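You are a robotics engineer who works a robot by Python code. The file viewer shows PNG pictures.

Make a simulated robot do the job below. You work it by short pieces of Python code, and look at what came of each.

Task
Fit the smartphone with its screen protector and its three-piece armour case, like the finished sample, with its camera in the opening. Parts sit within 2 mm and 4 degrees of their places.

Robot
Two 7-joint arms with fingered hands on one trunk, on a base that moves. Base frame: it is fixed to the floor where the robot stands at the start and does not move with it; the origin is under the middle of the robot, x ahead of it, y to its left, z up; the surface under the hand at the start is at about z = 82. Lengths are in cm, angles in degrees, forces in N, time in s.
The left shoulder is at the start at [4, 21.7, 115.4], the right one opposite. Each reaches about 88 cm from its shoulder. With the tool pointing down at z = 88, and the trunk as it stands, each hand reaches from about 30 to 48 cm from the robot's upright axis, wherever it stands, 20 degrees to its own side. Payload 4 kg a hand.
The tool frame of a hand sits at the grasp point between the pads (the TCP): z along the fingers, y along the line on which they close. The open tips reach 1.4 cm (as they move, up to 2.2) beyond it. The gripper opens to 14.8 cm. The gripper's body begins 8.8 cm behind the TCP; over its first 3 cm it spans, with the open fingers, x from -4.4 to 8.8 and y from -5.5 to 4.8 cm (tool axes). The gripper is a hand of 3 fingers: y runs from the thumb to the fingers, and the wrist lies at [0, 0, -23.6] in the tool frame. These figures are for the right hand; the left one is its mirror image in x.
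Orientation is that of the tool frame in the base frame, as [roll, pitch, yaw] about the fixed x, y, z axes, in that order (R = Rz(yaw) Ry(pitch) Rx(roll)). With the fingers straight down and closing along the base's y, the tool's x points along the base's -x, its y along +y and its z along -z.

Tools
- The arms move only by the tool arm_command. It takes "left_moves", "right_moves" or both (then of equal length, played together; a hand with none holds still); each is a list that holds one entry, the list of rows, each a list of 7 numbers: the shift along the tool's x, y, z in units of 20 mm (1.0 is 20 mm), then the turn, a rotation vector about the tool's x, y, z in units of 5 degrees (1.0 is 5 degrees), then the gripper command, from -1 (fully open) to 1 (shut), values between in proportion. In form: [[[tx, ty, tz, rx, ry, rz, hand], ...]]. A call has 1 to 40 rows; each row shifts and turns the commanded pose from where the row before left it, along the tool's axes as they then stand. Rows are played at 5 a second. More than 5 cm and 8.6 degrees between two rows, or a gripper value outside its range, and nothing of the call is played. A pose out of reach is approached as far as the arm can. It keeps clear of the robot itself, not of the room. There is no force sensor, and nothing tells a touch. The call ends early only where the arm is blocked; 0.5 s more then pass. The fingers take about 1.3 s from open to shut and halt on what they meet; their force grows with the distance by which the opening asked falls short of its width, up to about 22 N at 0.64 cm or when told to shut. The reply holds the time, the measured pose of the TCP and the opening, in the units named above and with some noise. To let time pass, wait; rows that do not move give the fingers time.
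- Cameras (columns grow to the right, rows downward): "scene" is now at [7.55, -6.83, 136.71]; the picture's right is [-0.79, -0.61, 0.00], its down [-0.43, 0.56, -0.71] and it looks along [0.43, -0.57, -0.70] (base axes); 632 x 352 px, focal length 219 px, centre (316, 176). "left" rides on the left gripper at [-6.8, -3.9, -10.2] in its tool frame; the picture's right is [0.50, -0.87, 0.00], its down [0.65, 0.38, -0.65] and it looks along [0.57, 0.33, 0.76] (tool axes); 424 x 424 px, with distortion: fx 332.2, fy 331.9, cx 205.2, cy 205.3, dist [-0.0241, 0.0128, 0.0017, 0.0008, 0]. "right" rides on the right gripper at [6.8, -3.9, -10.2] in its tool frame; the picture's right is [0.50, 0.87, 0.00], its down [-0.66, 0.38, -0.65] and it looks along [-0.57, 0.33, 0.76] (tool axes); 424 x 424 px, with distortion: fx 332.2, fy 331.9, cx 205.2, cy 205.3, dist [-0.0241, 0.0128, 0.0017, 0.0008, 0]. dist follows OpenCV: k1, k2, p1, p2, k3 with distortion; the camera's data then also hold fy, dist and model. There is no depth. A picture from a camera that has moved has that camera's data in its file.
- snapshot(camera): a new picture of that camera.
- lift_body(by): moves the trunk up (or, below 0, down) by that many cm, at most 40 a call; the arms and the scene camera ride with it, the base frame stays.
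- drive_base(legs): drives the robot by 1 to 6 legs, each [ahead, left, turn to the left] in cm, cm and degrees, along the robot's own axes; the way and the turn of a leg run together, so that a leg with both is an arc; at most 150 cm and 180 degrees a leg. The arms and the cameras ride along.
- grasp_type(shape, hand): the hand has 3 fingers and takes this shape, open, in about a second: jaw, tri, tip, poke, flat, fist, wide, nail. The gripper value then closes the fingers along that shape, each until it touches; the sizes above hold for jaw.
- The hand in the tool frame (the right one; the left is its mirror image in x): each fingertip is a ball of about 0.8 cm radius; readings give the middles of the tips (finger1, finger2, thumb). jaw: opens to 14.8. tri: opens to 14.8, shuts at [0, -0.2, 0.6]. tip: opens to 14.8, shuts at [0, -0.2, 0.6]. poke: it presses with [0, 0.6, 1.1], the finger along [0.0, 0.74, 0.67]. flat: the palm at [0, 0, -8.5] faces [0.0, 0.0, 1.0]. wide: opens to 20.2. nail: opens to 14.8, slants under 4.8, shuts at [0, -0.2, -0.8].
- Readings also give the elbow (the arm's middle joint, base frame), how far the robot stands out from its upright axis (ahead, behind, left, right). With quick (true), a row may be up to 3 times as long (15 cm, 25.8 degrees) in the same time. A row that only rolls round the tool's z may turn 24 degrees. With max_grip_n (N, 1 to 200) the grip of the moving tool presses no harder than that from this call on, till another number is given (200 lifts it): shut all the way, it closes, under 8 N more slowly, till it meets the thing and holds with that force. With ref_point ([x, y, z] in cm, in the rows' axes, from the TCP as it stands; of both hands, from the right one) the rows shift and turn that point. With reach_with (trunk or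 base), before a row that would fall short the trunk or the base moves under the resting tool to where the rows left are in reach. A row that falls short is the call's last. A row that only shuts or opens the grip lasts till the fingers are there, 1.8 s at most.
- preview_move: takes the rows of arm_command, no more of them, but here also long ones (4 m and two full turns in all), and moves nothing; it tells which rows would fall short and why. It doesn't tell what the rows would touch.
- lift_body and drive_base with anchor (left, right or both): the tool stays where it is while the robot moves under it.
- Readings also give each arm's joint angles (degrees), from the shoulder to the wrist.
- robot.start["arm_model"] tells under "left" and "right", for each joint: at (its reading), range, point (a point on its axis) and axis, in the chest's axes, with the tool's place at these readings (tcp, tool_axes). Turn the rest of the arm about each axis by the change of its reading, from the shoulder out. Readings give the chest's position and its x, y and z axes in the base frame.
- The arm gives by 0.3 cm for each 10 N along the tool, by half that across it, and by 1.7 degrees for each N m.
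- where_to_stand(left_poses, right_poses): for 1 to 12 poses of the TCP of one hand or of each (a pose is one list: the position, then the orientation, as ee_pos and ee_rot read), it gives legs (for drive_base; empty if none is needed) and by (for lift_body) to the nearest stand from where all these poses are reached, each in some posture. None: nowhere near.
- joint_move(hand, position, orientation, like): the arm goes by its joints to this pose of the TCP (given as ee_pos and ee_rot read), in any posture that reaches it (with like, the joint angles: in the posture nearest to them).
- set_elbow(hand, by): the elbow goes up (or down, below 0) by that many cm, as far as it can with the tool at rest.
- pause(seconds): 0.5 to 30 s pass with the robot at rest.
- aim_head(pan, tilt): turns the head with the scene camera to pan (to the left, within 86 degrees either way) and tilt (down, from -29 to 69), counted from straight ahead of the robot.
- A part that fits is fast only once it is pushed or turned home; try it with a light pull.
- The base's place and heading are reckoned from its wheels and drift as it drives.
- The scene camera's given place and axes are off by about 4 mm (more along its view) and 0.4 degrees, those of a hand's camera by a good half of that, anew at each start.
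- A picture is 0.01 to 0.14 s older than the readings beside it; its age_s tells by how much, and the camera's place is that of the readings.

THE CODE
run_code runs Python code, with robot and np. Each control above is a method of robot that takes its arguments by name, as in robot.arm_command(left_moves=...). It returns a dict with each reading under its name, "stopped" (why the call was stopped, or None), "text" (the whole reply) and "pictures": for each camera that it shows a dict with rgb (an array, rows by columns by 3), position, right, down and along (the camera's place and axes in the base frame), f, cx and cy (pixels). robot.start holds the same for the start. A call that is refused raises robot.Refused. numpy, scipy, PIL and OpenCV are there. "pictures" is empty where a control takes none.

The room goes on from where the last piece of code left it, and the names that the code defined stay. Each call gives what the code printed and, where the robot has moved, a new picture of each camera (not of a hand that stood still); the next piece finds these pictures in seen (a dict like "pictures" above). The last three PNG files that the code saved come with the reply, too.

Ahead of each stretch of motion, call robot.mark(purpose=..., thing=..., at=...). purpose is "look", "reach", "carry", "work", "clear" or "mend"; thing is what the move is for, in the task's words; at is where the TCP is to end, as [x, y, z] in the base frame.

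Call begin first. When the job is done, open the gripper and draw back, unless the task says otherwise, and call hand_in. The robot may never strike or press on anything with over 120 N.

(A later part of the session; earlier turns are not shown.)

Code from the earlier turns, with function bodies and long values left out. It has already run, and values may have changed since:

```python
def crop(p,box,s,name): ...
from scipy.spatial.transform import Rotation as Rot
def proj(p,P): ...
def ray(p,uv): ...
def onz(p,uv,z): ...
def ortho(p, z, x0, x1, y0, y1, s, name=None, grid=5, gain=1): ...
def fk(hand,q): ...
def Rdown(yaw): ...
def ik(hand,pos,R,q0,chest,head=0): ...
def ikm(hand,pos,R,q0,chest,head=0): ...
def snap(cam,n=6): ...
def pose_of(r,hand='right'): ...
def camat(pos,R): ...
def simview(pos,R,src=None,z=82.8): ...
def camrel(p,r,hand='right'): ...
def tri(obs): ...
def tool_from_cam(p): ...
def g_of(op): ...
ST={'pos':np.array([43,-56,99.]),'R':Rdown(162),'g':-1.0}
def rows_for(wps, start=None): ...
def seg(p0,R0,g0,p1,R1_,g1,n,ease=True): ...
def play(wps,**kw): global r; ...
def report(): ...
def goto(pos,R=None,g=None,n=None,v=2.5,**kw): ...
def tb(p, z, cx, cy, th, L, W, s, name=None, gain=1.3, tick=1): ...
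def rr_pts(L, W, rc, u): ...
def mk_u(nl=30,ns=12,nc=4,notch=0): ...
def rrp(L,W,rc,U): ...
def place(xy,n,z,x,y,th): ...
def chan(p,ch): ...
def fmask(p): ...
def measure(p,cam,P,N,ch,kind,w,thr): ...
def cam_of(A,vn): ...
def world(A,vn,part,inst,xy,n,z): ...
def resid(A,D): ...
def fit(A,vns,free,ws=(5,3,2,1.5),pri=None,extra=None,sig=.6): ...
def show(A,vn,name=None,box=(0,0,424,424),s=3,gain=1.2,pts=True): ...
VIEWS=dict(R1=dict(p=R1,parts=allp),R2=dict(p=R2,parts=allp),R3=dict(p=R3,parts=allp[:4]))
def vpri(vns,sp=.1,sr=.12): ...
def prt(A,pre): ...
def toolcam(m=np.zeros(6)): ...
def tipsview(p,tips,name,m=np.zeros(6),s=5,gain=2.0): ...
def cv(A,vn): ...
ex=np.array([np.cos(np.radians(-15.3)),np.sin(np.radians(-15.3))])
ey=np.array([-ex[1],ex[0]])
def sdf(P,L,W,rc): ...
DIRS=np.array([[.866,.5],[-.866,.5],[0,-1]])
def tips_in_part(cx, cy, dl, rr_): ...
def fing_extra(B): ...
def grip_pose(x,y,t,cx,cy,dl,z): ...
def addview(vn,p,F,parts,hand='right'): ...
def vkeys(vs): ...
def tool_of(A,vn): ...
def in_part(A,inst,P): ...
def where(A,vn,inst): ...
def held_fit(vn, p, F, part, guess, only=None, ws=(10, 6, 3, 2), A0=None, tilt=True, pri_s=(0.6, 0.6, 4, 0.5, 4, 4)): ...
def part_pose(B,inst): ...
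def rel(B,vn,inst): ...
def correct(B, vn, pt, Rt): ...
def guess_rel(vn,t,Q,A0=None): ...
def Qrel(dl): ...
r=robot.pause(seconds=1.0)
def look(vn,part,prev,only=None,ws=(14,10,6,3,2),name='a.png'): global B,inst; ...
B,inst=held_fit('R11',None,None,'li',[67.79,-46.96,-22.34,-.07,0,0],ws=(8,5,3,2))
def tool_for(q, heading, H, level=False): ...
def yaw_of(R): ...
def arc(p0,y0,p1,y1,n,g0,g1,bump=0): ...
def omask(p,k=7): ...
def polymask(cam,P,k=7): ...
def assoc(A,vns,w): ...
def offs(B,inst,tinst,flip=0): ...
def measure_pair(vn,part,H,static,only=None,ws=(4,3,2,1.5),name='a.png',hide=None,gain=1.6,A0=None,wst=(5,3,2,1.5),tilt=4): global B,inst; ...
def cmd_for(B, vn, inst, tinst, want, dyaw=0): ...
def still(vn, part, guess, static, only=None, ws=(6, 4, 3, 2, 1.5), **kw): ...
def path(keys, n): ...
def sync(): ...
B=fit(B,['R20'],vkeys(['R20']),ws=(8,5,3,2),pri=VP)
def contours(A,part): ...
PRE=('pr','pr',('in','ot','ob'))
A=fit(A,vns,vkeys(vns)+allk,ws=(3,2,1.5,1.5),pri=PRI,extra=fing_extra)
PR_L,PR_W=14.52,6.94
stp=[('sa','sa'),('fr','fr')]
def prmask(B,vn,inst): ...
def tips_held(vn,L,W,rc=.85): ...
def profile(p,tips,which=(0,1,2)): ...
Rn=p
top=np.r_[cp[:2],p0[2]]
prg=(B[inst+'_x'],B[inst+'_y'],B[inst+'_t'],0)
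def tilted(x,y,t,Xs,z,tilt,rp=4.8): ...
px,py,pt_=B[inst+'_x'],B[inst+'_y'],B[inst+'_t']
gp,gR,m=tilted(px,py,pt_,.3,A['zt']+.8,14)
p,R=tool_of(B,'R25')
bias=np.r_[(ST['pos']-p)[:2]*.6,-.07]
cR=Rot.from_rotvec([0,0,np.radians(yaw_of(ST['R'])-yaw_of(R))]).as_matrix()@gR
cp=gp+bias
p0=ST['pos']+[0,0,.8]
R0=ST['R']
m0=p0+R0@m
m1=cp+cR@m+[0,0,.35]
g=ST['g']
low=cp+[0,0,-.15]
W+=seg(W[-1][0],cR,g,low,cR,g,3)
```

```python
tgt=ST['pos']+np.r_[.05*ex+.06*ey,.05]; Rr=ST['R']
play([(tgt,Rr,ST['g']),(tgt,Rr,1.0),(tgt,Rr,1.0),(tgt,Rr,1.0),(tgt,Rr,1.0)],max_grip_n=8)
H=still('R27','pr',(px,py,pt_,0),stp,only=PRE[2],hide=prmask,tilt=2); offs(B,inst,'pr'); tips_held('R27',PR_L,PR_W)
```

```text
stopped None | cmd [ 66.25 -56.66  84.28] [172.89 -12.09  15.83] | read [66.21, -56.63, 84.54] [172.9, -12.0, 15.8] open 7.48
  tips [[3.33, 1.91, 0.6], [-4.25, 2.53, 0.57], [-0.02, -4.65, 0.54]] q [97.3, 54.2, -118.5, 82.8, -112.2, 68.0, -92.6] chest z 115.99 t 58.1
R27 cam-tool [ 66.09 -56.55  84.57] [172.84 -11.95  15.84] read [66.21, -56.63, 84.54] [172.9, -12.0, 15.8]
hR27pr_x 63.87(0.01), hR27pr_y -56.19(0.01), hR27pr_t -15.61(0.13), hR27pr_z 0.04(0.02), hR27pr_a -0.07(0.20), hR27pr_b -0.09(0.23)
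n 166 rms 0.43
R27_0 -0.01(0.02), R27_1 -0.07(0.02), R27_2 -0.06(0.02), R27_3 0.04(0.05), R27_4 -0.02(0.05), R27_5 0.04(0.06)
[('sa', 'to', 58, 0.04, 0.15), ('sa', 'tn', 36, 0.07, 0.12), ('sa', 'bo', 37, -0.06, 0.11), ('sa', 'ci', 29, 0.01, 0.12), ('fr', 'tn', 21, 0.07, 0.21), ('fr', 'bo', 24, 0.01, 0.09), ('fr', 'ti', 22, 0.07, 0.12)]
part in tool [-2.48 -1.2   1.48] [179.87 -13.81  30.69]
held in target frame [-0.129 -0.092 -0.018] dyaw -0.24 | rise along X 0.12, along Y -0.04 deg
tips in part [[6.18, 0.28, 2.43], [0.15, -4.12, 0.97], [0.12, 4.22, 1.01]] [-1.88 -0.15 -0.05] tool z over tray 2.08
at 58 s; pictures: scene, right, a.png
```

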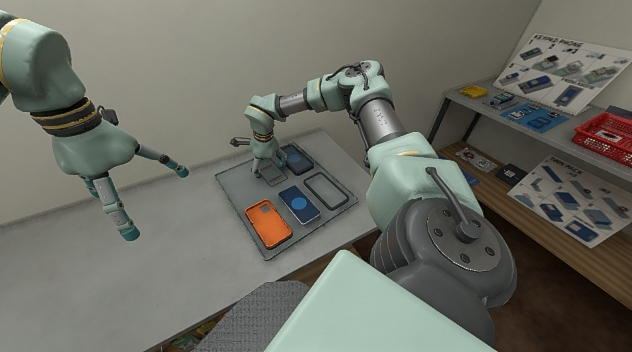

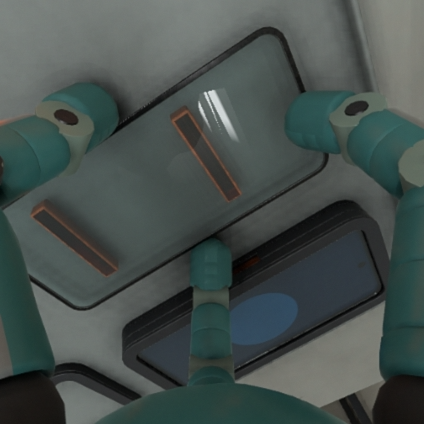

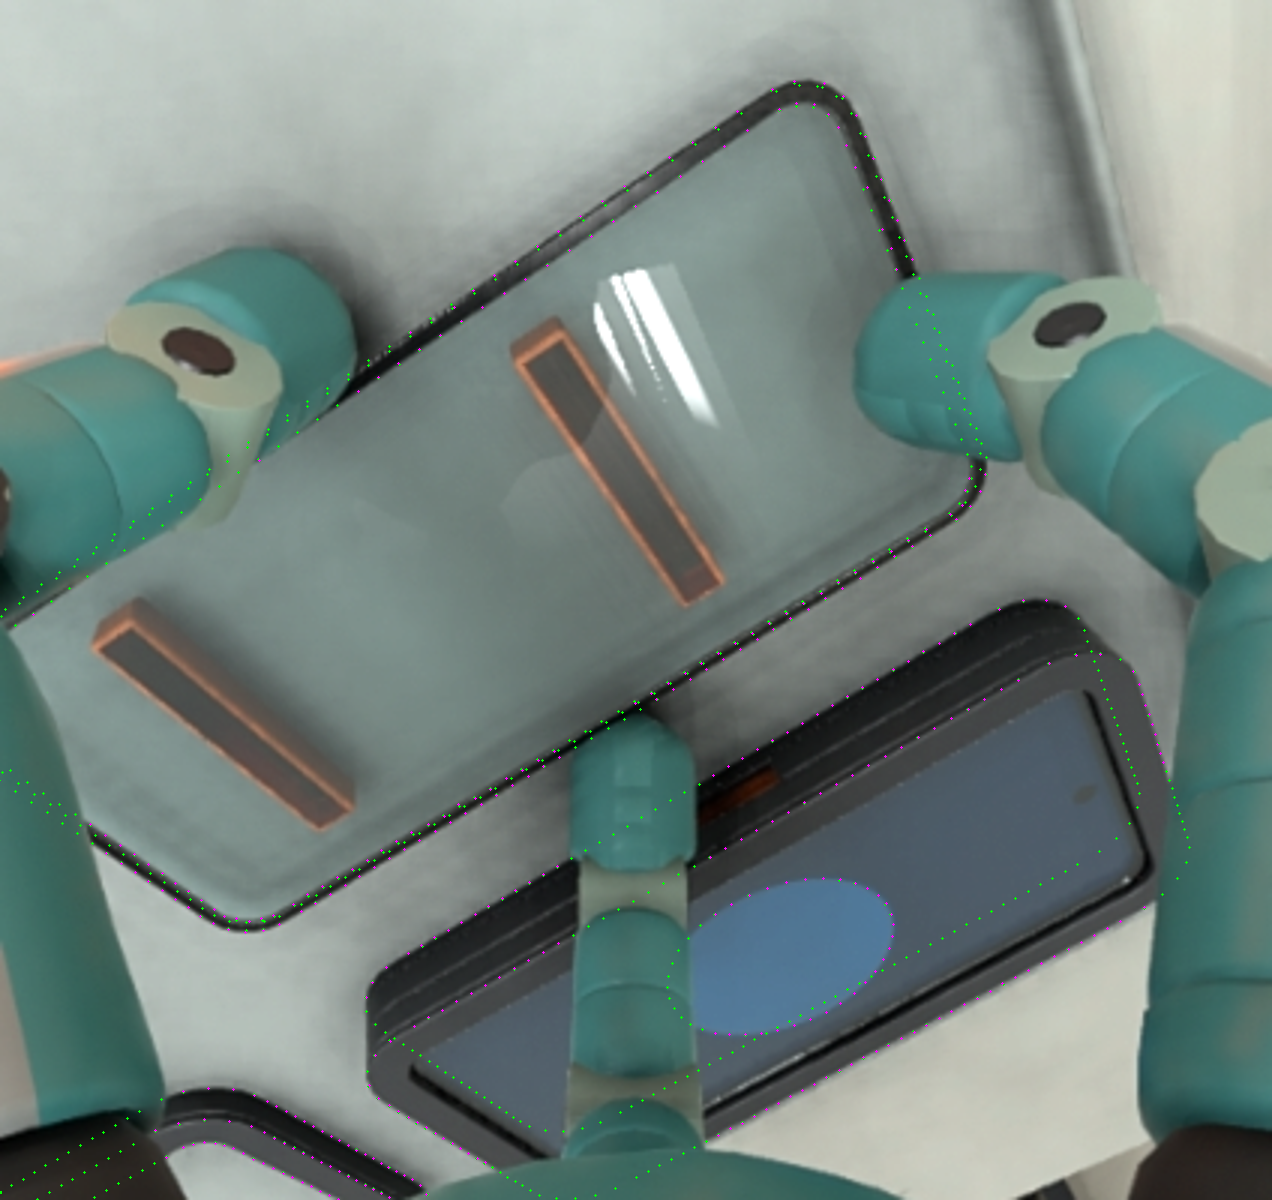

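```python
tgt=ST['pos'].copy()
play([(tgt,Rr,1.0)]*3)
H=still('R28','pr',(B[inst+'_x'],B[inst+'_y'],B[inst+'_t'],0),stp,only=PRE[2],hide=prmask,tilt=2,name='b.png'); offs(B,inst,'pr'); tips_held('R28',PR_L,PR_W)
robot.mark(purpose="carry",thing="screen protector onto the smartphone",at=[48.2,-51.9,85.5])
goto(ST['pos']+[0,0,.9],n=2)
H=measure_pair('R29','pr',H,stp,only=PRE[2],hide=prmask,ws=(8,5,3,2,1.5)); offs(B,inst,'pr'); tips_held('R29',PR_L,PR_W)
```

```text
stopped None | cmd [ 66.25 -56.66  84.28] [172.89 -12.09  15.83] | read [66.21, -56.63, 84.54] [172.9, -12.0, 15.9] open 6.55
  tips [[1.7, 1.02, 0.58], [-4.25, 2.53, 0.57], [-0.02, -4.65, 0.54]] q [97.3, 54.2, -118.5, 82.8, -112.2, 68.0, -92.6] chest z 115.99 t 59.3
R28 cam-tool [ 66.09 -56.55  84.56] [172.85 -11.97  15.83] read [66.21, -56.63, 84.54] [172.9, -12.0, 15.9]
hR28pr_x 63.87(0.01), hR28pr_y -56.19(0.01), hR28pr_t -15.56(0.14), hR28pr_z 0.03(0.02), hR28pr_a -0.16(0.21), hR28pr_b -0.11(0.25)
n 160 rms 0.4
R28_0 -0.03(0.03), R28_1 -0.07(0.02), R28_2 -0.06(0.03), R28_3 0.02(0.05), R28_4 -0.03(0.05), R28_5 0.06(0.06)
[('sa', 'to', 43, 0.03, 0.17), ('sa', 'tn', 34, 0.05, 0.1), ('sa', 'bo', 33, -0.05, 0.09), ('sa', 'ci', 29, 0.03, 0.09), ('fr', 'tn', 21, 0.06, 0.19), ('fr', 'bo', 24, -0.0, 0.08), ('fr', 'ti', 22, 0.06, 0.12)]
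part in tool [-2.48 -1.21  1.48] [179.78 -13.77  30.68]
held in target frame [-0.14  -0.096 -0.022] dyaw -0.23 | rise along X 0.17, along Y -0.12 deg
tips in part [[4.38, 0.21, 2.0], [0.15, -4.12, 0.96], [0.12, 4.21, 1.01]] [-3.68 -0.15 -0.06] tool z over tray 2.08
stopped None | cmd [ 66.25 -56.66  85.18] [172.89 -12.09  15.83] | read [66.21, -56.68, 85.33] [173.0, -12.1, 15.9] open 5.75
  tips [[0.46, 0.35, 0.54], [-4.18, 2.44, 0.53], [0.0, -4.59, 0.6]] q [98.3, 54.5, -118.5, 83.2, -112.1, 68.9, -93.1] chest z 116.05 t 60.3
R29 cam-tool [ 66.11 -56.76  85.19] [172.92 -11.98  15.83] read [66.21, -56.68, 85.33] [173.0, -12.1, 15.9]
hR29pr_x 63.95(0.04), hR29pr_y -56.23(0.04), hR29pr_t -16.78(0.26), hR29pr_z 0.42(0.04), hR29pr_a -1.05(0.58), hR29pr_b 5.22(1.12)
n 84 rms 0.5
R29_0 -0.05(0.03), R29_1 0.08(0.02), R29_2 0.04(0.03), R29_3 0.07(0.06), R29_4 -0.07(0.05), R29_5 0.03(0.06)
[('sa', 'to', 43, 0.07, 0.12), ('sa', 'tn', 28, 0.04, 0.09), ('sa', 'bo', 26, -0.05, 0.09), ('sa', 'ci', 30, 0.06, 0.08), ('fr', 'tn', 23, 0.15, 0.18), ('fr', 'bo', 24, 0.0, 0.07), ('fr', 'ti', 23, 0.06, 0.18)]
part in tool [-2.46 -1.3   1.8 ] [176.94 -18.6   32.11]
held in target frame [-0.085 -0.047  0.389] dyaw -1.59 | rise along X -4.74, along Y -2.37 deg
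tips in part [[2.77, 0.03, 2.27], [0.11, -4.15, 1.15], [-0.07, 4.02, 1.46]] [-4.24 -0.12 -0.25] tool z over tray 2.81
at 61 s; pictures: scene, right, b.png, a.png
```

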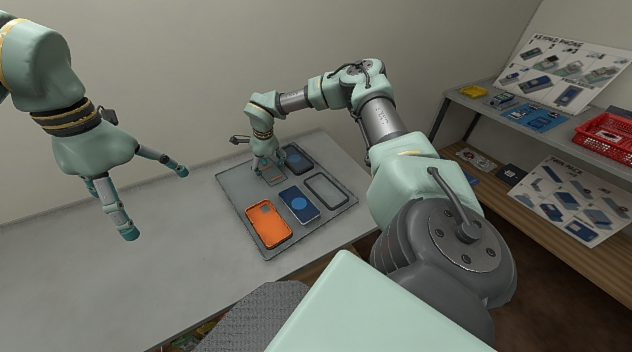

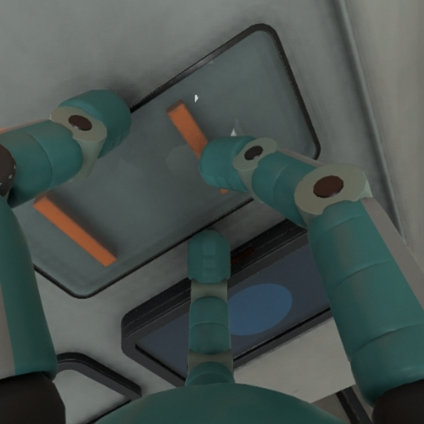

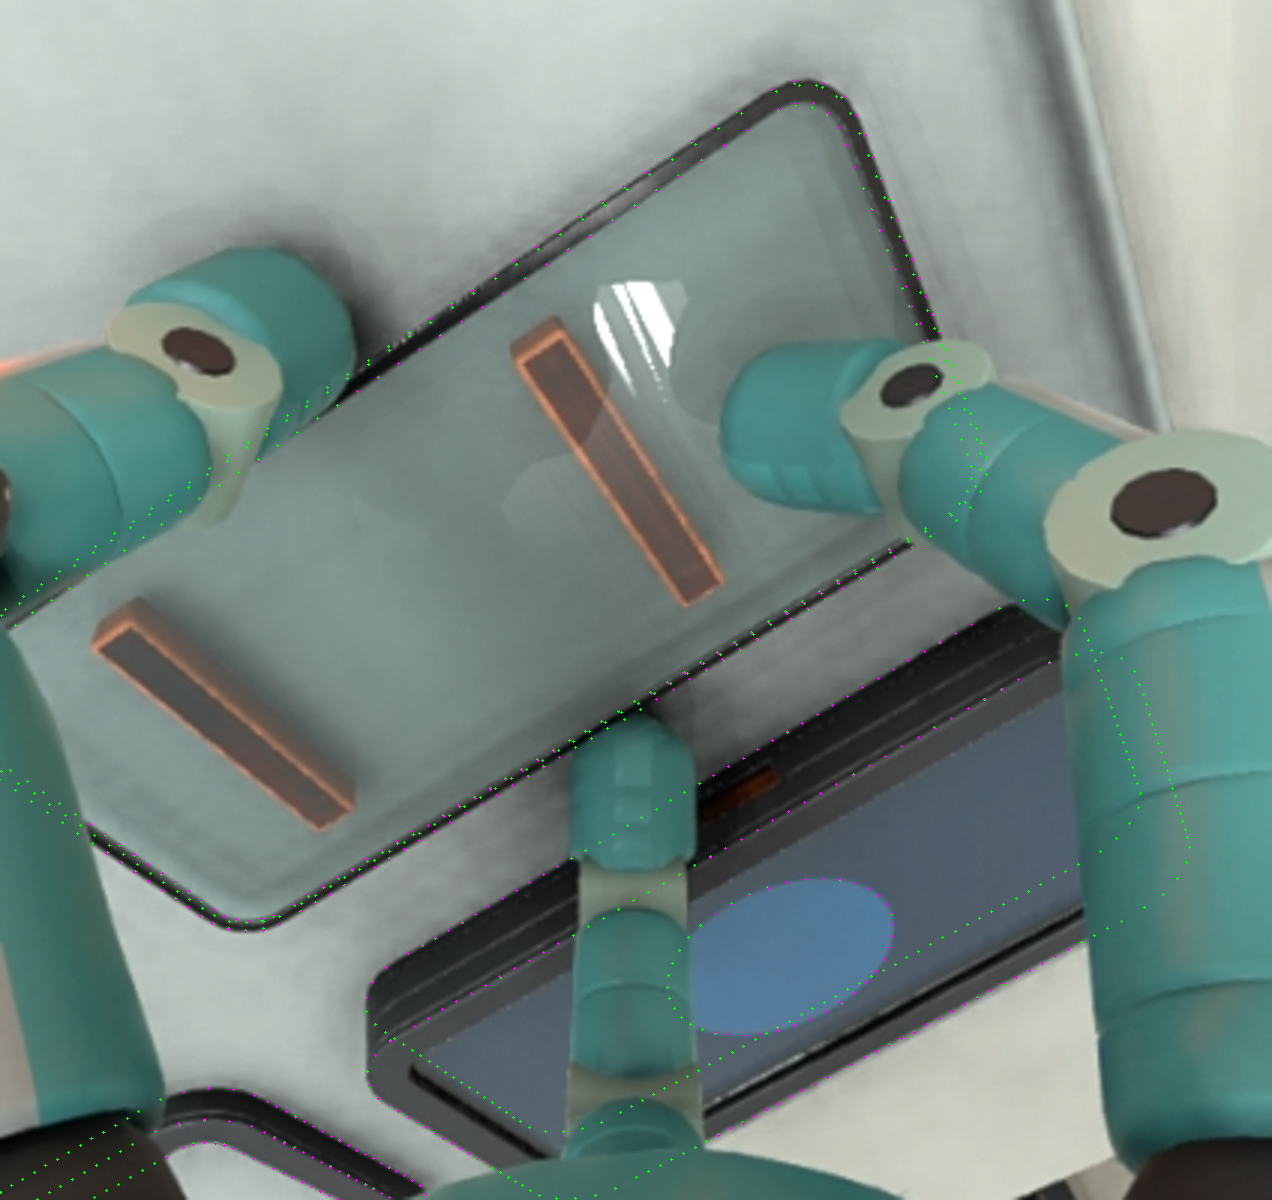

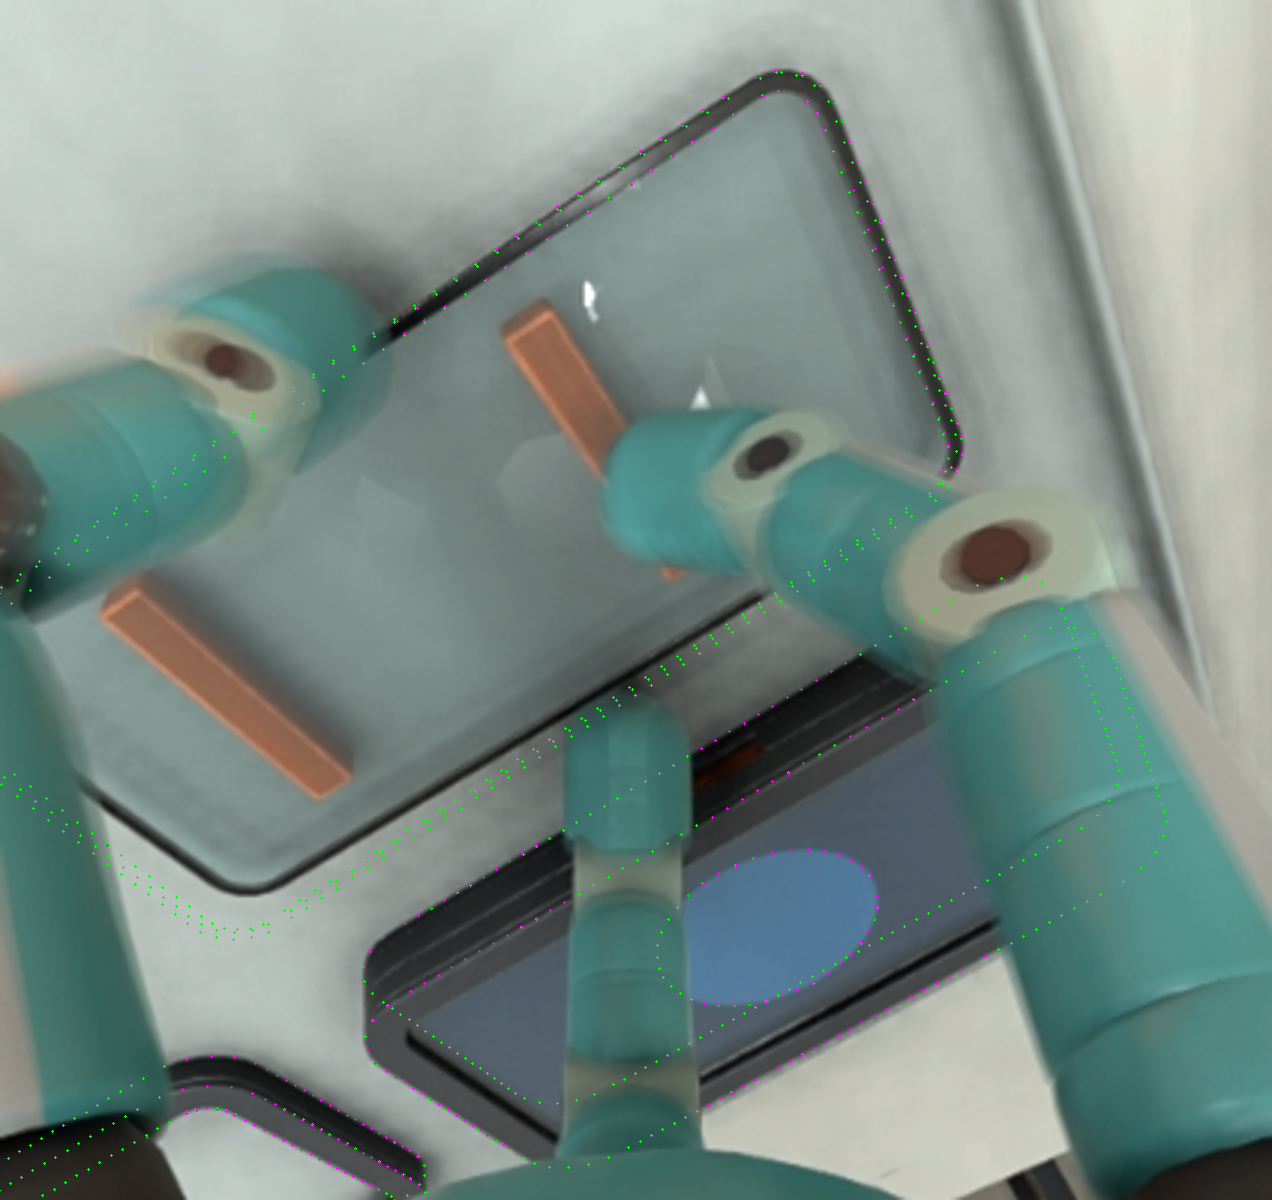

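```python
addview('R30',snap('right',6),r,[])
H=still('R30','pr',(63.87,-56.19,-15.5,0),stp,only=PRE[2],hide=prmask,tilt=2,ws=(8,6,4,3,2,1.5)); offs(B,inst,'pr'); print('tool z',tool_of(B,'R30')[0][2]-A['zt'])
crop(np.clip(VIEWS['R28']['p']['rgb']*2.,0,255).astype(np.uint8),(165,215,255,305),11,'b.png')
crop(np.clip(VIEWS['R28']['p']['rgb']*2.,0,255).astype(np.uint8),(30,70,140,180),9,'c.png')
```

```text
R30 cam-tool [ 66.11 -56.75  85.2 ] [172.92 -11.98  15.83] read [66.21, -56.68, 85.33] [173.0, -12.1, 15.9]
hR30pr_x 63.91(0.01), hR30pr_y -56.25(0.01), hR30pr_t -15.82(0.15), hR30pr_z 0.01(0.02), hR30pr_a -0.15(0.27), hR30pr_b -0.05(0.28)
n 164 rms 0.34
R30_0 -0.04(0.03), R30_1 0.07(0.02), R30_2 0.04(0.03), R30_3 0.07(0.06), R30_4 -0.07(0.05), R30_5 0.04(0.06)
[('sa', 'to', 42, 0.08, 0.12), ('sa', 'tn', 27, 0.04, 0.09), ('sa', 'bo', 27, -0.05, 0.08), ('sa', 'ci', 30, 0.07, 0.09), ('fr', 'tn', 22, 0.15, 0.17), ('fr', 'bo', 24, -0.0, 0.08), ('fr', 'ti', 22, 0.04, 0.09)]
part in tool [-2.59 -1.34  2.19] [179.61 -13.83  30.97]
held in target frame [-0.105 -0.077 -0.03 ] dyaw -0.52 | rise along X 0.10, along Y -0.11 deg
tool z 2.8022837293625145
at 61 s; pictures: a.png, b.png, c.png
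```

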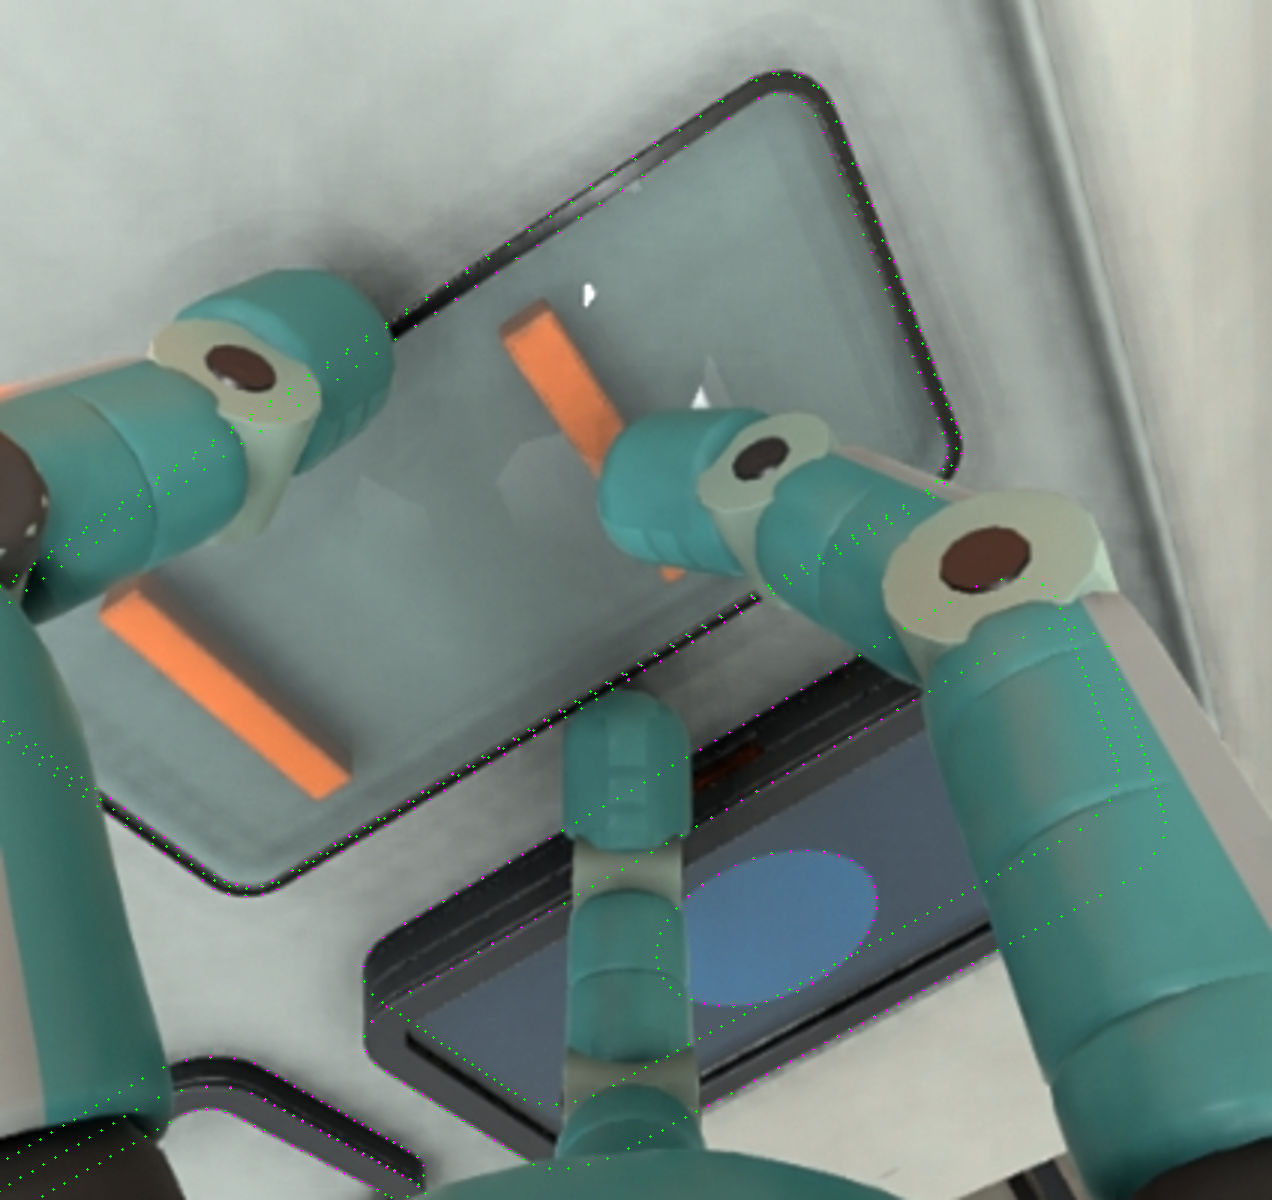

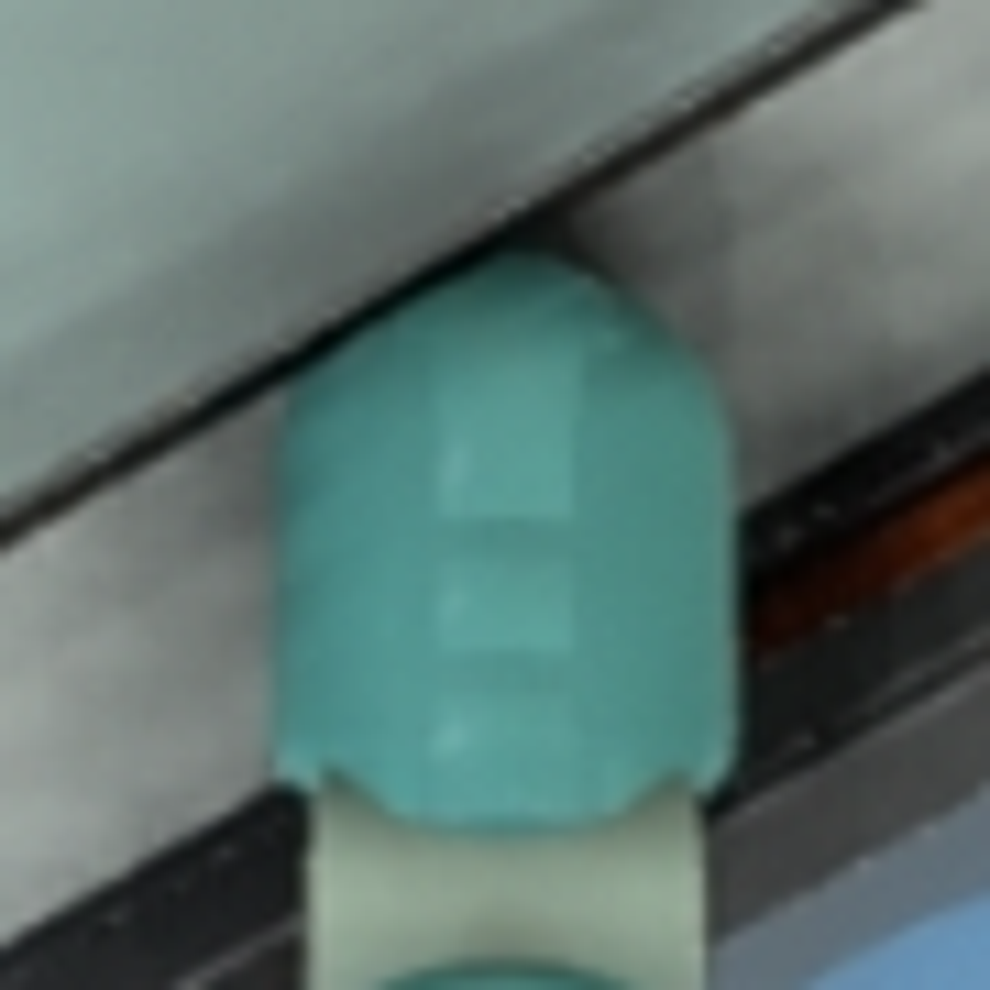

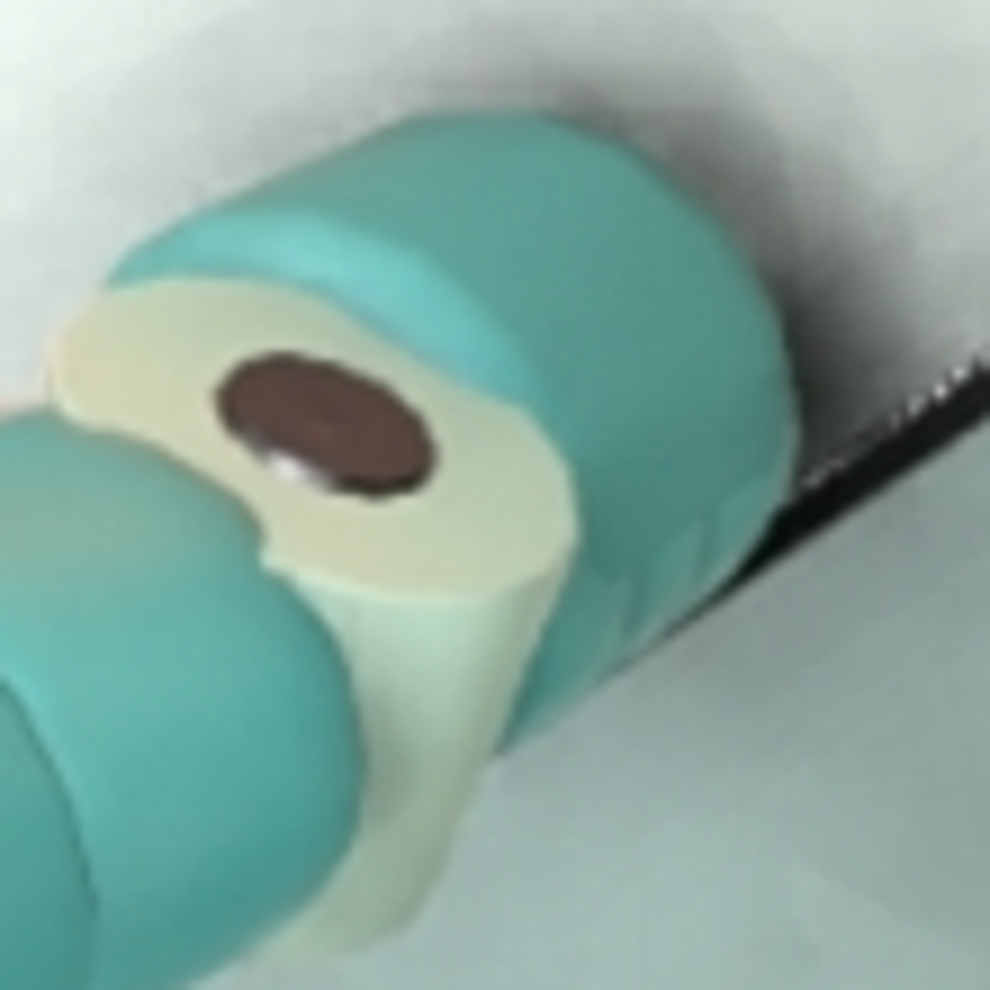

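```python
px,py,pt_=B[inst+'_x'],B[inst+'_y'],B[inst+'_t']
gp,gR,m=tilted(px,py,pt_,.3,A['zt']+.86,9.5)
p,R=tool_of(B,'R30'); bias=np.r_[(ST['pos']-p)[:2],-.07]
cR=Rot.from_rotvec([0,0,np.radians(yaw_of(ST['R'])-yaw_of(R))]).as_matrix()@gR; cp=gp+bias
g=g_of(9.0); p0=ST['pos']+[0,0,.25]; R0=ST['R']; m0=p0+R0@m; m1=cp+cR@m+[0,0,.9]
W=[(p0,R0,ST['g']),(p0,R0,g)]+[(q-Rr@m,Rr,g) for q,Rr,_ in seg(m0,R0,g,m1,cR,g,3)]
low=cp+[0,0,-.15]; W+=seg(W[-1][0],cR,g,low,cR,g,4)
robot.mark(purpose="mend",thing="screen protector",at=[float(v) for v in cp])
play(W,max_grip_n=5)
H=still('R31','pr',(px,py,pt_,0),stp,only=PRE[2],hide=prmask,tilt=.3); offs(B,inst,'pr'); tips_held('R31',PR_L,PR_W)
print('true - cmd',(tool_of(B,'R31')[0]-ST['pos']).round(2))
```

```text
stopped None | cmd [ 66.46 -56.89  84.12] [175.22  -8.22  14.49] | read [66.32, -56.85, 84.4] [175.1, -8.2, 14.6] open 8.98
  tips [[4.4, 2.67, 0.6], [-4.59, 2.68, 0.66], [0.06, -5.29, 0.57]] q [96.7, 51.6, -118.3, 76.5, -107.0, 72.0, -99.2] chest z 116.06 t 63.4
R31 cam-tool [ 66.25 -56.8   84.26] [174.98  -8.18  14.56] read [66.32, -56.85, 84.4] [175.1, -8.2, 14.6]
hR31pr_x 63.91(0.01), hR31pr_y -55.91(0.01), hR31pr_t -14.77(0.09), hR31pr_z -0.08(0.02), hR31pr_a -0.21(0.17), hR31pr_b -0.07(0.16)
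n 194 rms 0.47
R31_0 0.05(0.02), R31_1 -0.08(0.02), R31_2 0.14(0.02), R31_3 0.14(0.05), R31_4 -0.02(0.05), R31_5 0.07(0.06)
[('sa', 'to', 73, -0.0, 0.21), ('sa', 'tn', 36, 0.01, 0.09), ('sa', 'bo', 36, -0.1, 0.1), ('sa', 'ci', 30, 0.01, 0.12), ('fr', 'to', 1, 1.12, 0.0), ('fr', 'tn', 23, 0.08, 0.2), ('fr', 'bo', 26, -0.07, 0.19), ('fr', 'ti', 24, 0.07, 0.13)]
part in tool [-2.33 -1.62  1.55] [-179.84   -9.43   28.96]
held in target frame [-0.074  0.201 -0.029] dyaw 0.58 | rise along X 0.13, along Y -0.10 deg
tips in part [[7.7, -0.49, 2.24], [-0.04, -4.85, 0.91], [0.15, 4.37, 1.0]] [-0.36  0.58  0.1 ] tool z over tray 1.97
true - cmd [-0.15  0.03  0.27]
at 63 s; pictures: scene, right, a.png
```

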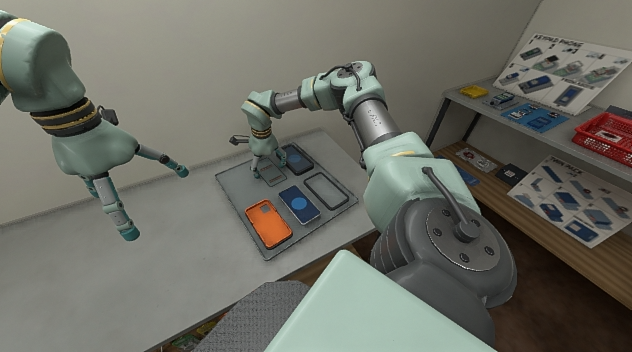

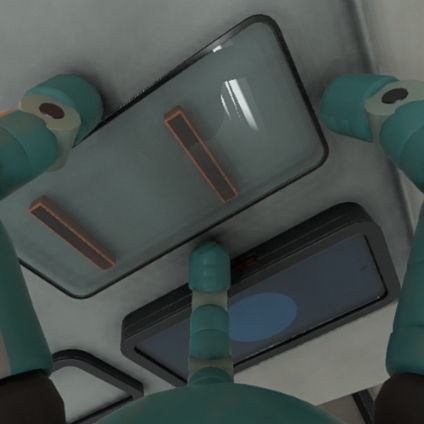

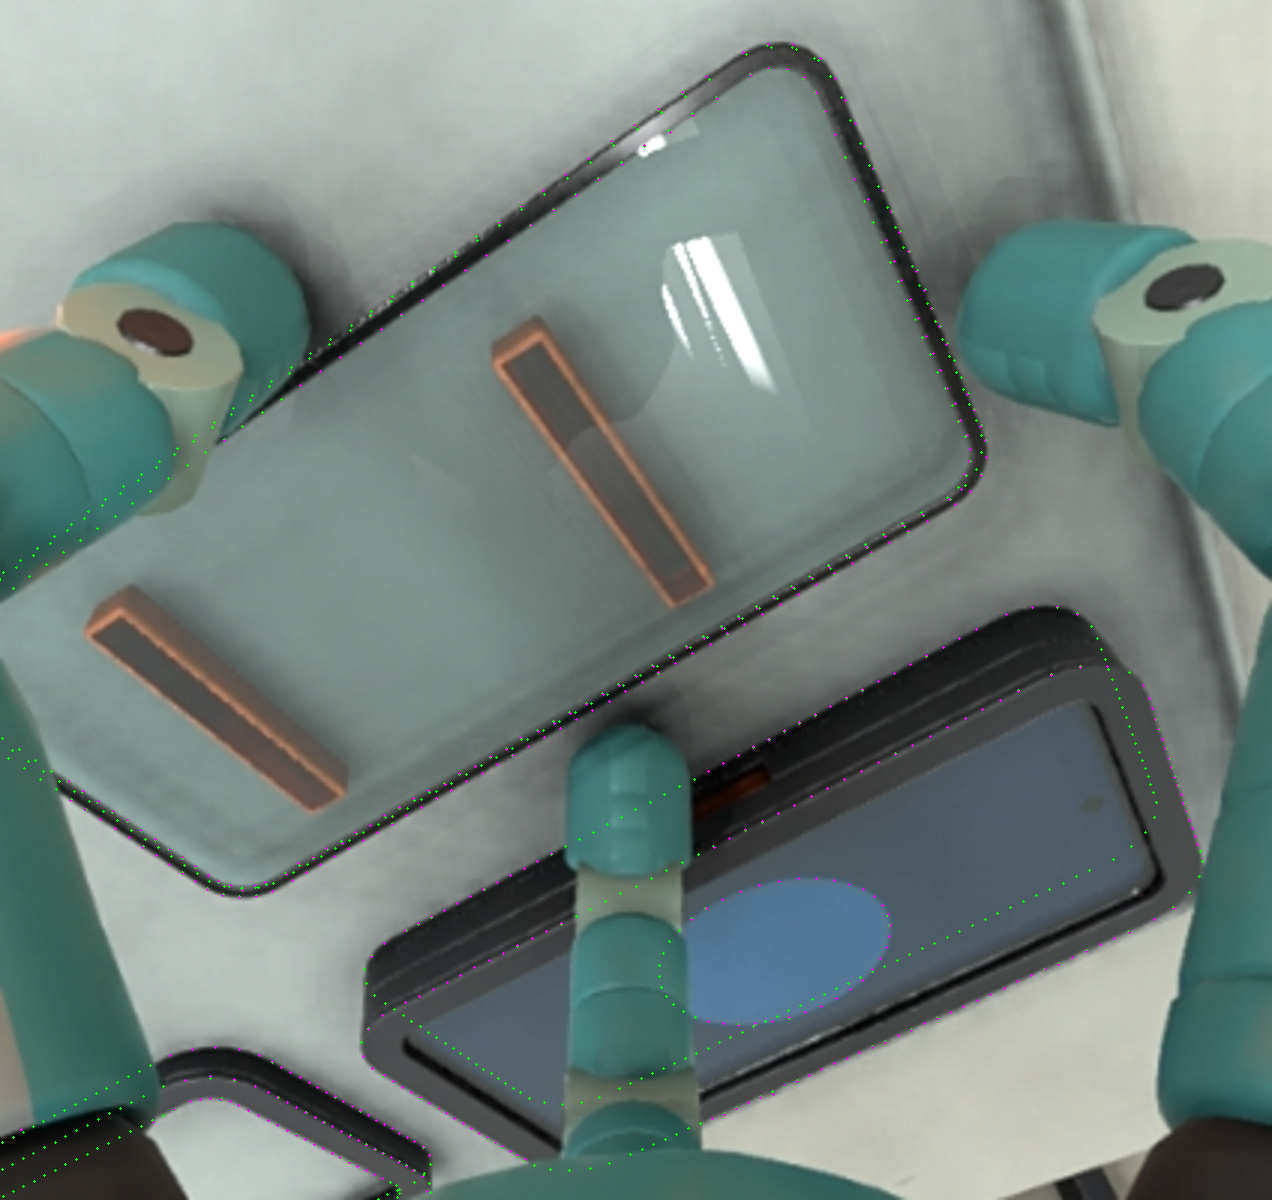

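```python
px,py,pt_=B[inst+'_x'],B[inst+'_y'],B[inst+'_t']
Z=Rot.from_euler('z',1.0,degrees=True).as_matrix(); Rr=Z@ST['R']
tgt=ST['pos']+ST['R']@m-Rr@m+np.r_[.02*ex+.24*ey,.1]; g=g_of(4.4)
play([(tgt+[0,0,.15],Rr,ST['g']),(tgt,Rr,ST['g']),(tgt,Rr,ST['g'])]+[(tgt,Rr,g)]*10,max_grip_n=5)
H=still('R32','pr',(px,py,pt_,0),stp,only=PRE[2],hide=prmask,tilt=2); offs(B,inst,'pr'); tips_held('R32',PR_L,PR_W)
```

```text
stopped None | cmd [ 66.55 -56.62  84.22] [175.22  -8.22  15.49] | read [66.39, -56.45, 84.4] [175.5, -8.2, 15.4] open 6.73
  tips [[2.85, 1.64, 0.32], [-3.82, 2.5, 0.5], [0.01, -4.21, 0.64]] q [96.7, 51.4, -118.0, 76.3, -106.4, 72.2, -100.4] chest z 116.06 t 66.4
R32 cam-tool [ 66.4  -56.65  84.58] [175.38  -8.15  15.54] read [66.39, -56.45, 84.4] [175.5, -8.2, 15.4]
hR32pr_x 64.18(0.01), hR32pr_y -56.23(0.01), hR32pr_t -14.42(0.14), hR32pr_z -0.06(0.02), hR32pr_a -0.15(0.23), hR32pr_b -0.15(0.24)
n 160 rms 0.41
R32_0 -0.04(0.02), R32_1 0.10(0.02), R32_2 -0.06(0.02), R32_3 0.07(0.05), R32_4 -0.00(0.05), R32_5 -0.06(0.06)
[('sa', 'to', 54, 0.02, 0.22), ('sa', 'tn', 37, 0.05, 0.11), ('sa', 'bo', 36, -0.05, 0.1), ('sa', 'ci', 27, 0.0, 0.12), ('fr', 'to', 5, 0.54, 0.34), ('fr', 'tn', 25, 0.06, 0.23), ('fr', 'bo', 25, 0.02, 0.19), ('fr', 'ti', 22, 0.04, 0.14)]
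part in tool [-2.34 -1.04  1.74] [179.79  -9.17  29.57]
held in target frame [ 0.186 -0.01  -0.027] dyaw 0.88 | rise along X 0.17, along Y -0.11 deg
tips in part [[5.53, 0.22, 2.33], [0.25, -3.82, 1.28], [0.29, 3.91, 1.17]] [-2.53 -0.45 -0.36] tool z over tray 2.1
at 66 s; pictures: scene, right, a.png
```

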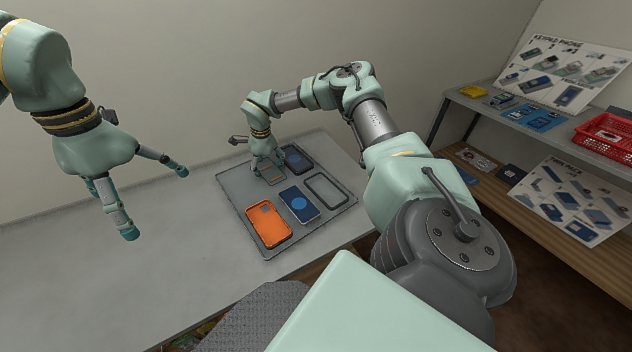

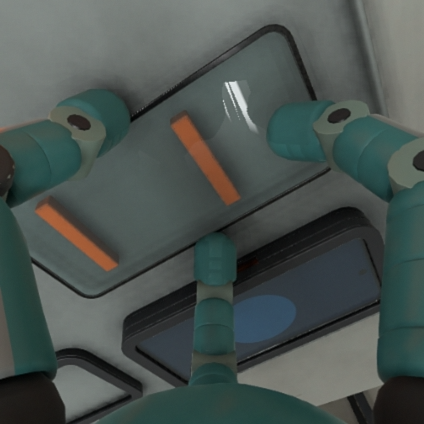

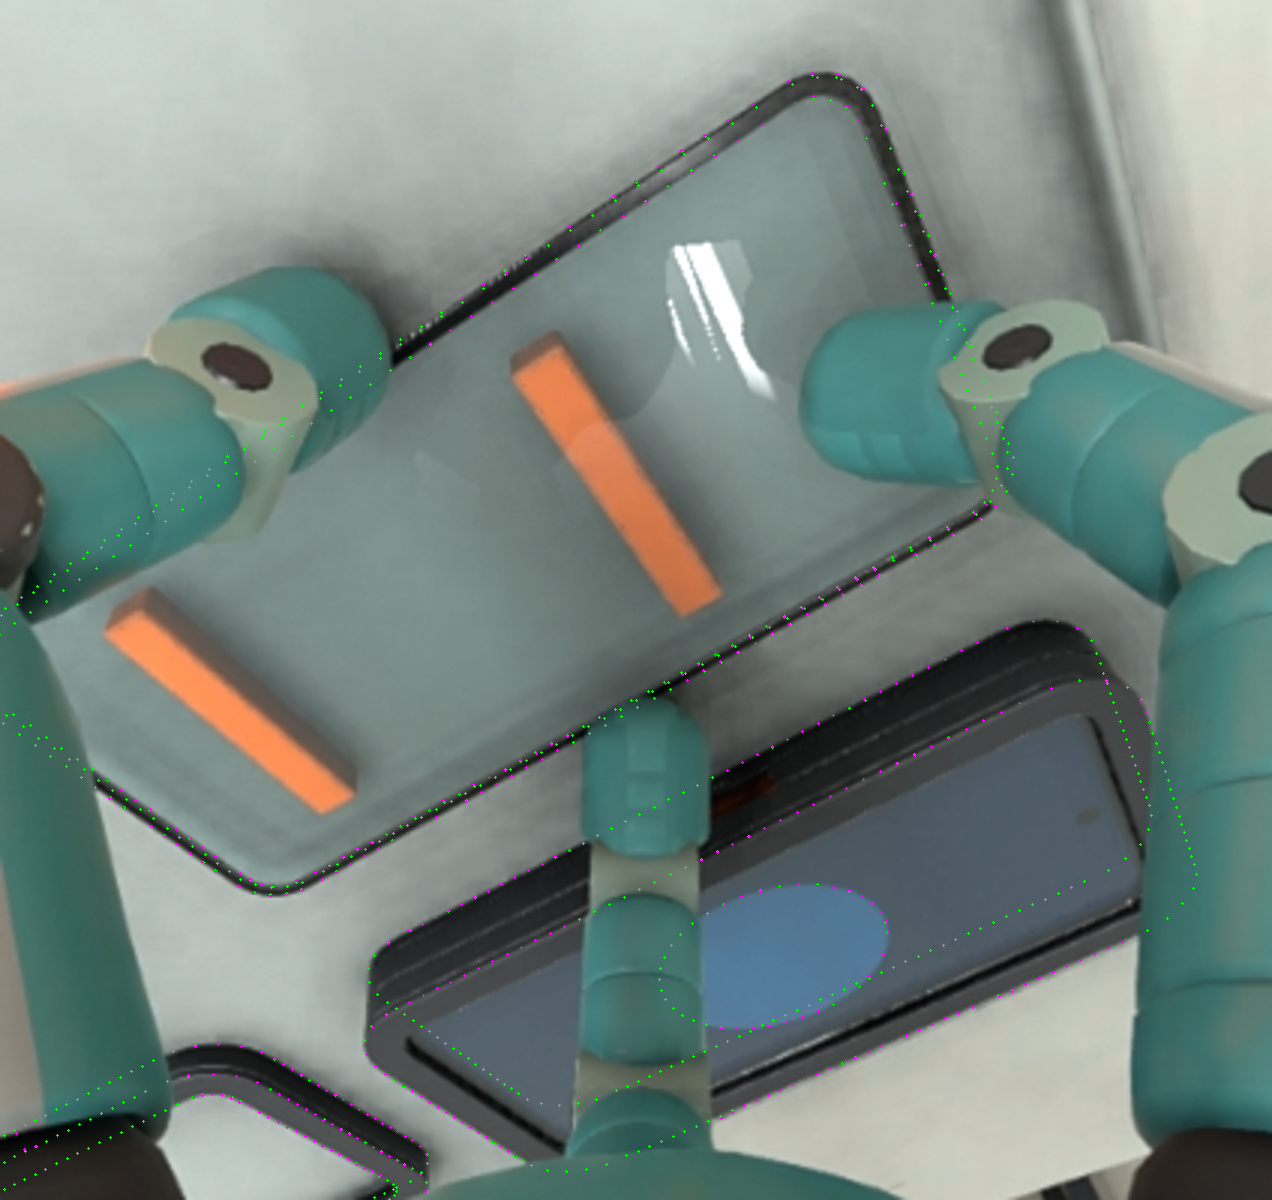

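```python
robot.mark(purpose="mend",thing="screen protector",at=[66.3,-56.7,84.0])
g=g_of(9.3); p0=ST['pos'].copy(); Rr=ST['R']
play([(p0+[0,0,.3],Rr,ST['g']),(p0+[0,0,.45],Rr,g),(p0+[0,0,.45],Rr,g),(p0+[0,0,.45],Rr,g)],max_grip_n=3)
H=still('R33','pr',(B[inst+'_x'],B[inst+'_y'],B[inst+'_t'],0),stp,only=PRE[2],hide=prmask,tilt=.3,ws=(10,7,4,3,2,1.5)); offs(B,inst,'pr'); tips_held('R33',PR_L,PR_W)
print('true - cmd',(tool_of(B,'R33')[0]-ST['pos']).round(2))
```

```text
stopped None | cmd [ 66.55 -56.62  84.67] [175.22  -8.22  15.49] | read [66.48, -56.56, 84.73] [175.2, -8.2, 15.5] open 9.3
  tips [[4.75, 2.69, 0.66], [-4.7, 2.7, 0.57], [0.02, -5.48, 0.57]] q [97.1, 51.6, -118.1, 76.7, -106.7, 72.4, -100.3] chest z 116.05 t 67.5
R33 cam-tool [ 66.35 -56.62  84.8 ] [175.3   -8.18  15.49] read [66.48, -56.56, 84.73] [175.2, -8.2, 15.5]
hR33pr_x 64.28(0.01), hR33pr_y -56.24(0.01), hR33pr_t -14.64(0.07), hR33pr_z 0.03(0.01), hR33pr_a -0.08(0.11), hR33pr_b -0.13(0.13)
n 228 rms 0.44
R33_0 0.01(0.02), R33_1 0.04(0.02), R33_2 -0.08(0.02), R33_3 0.02(0.05), R33_4 0.01(0.04), R33_5 0.04(0.06)
[('sa', 'to', 76, 0.01, 0.15), ('sa', 'tn', 37, 0.02, 0.1), ('sa', 'bo', 36, -0.07, 0.08), ('sa', 'ci', 30, 0.01, 0.13), ('fr', 'to', 16, 0.09, 0.16), ('fr', 'tn', 23, 0.12, 0.14), ('fr', 'bo', 25, 0.0, 0.08), ('fr', 'ti', 22, 0.03, 0.09)]
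part in tool [-2.27 -1.07  1.93] [179.98  -9.32  29.8 ]
held in target frame [ 0.272  0.002 -0.014] dyaw 0.71 | rise along X 0.09, along Y 0.01 deg
tips in part [[7.65, 0.22, 2.54], [-0.45, -4.48, 1.3], [-0.42, 4.96, 1.31]] [-0.41  0.21  0.69] tool z over tray 2.3
true - cmd [-0.19  0.05  0.05]
at 67 s; pictures: scene, right, a.png
```

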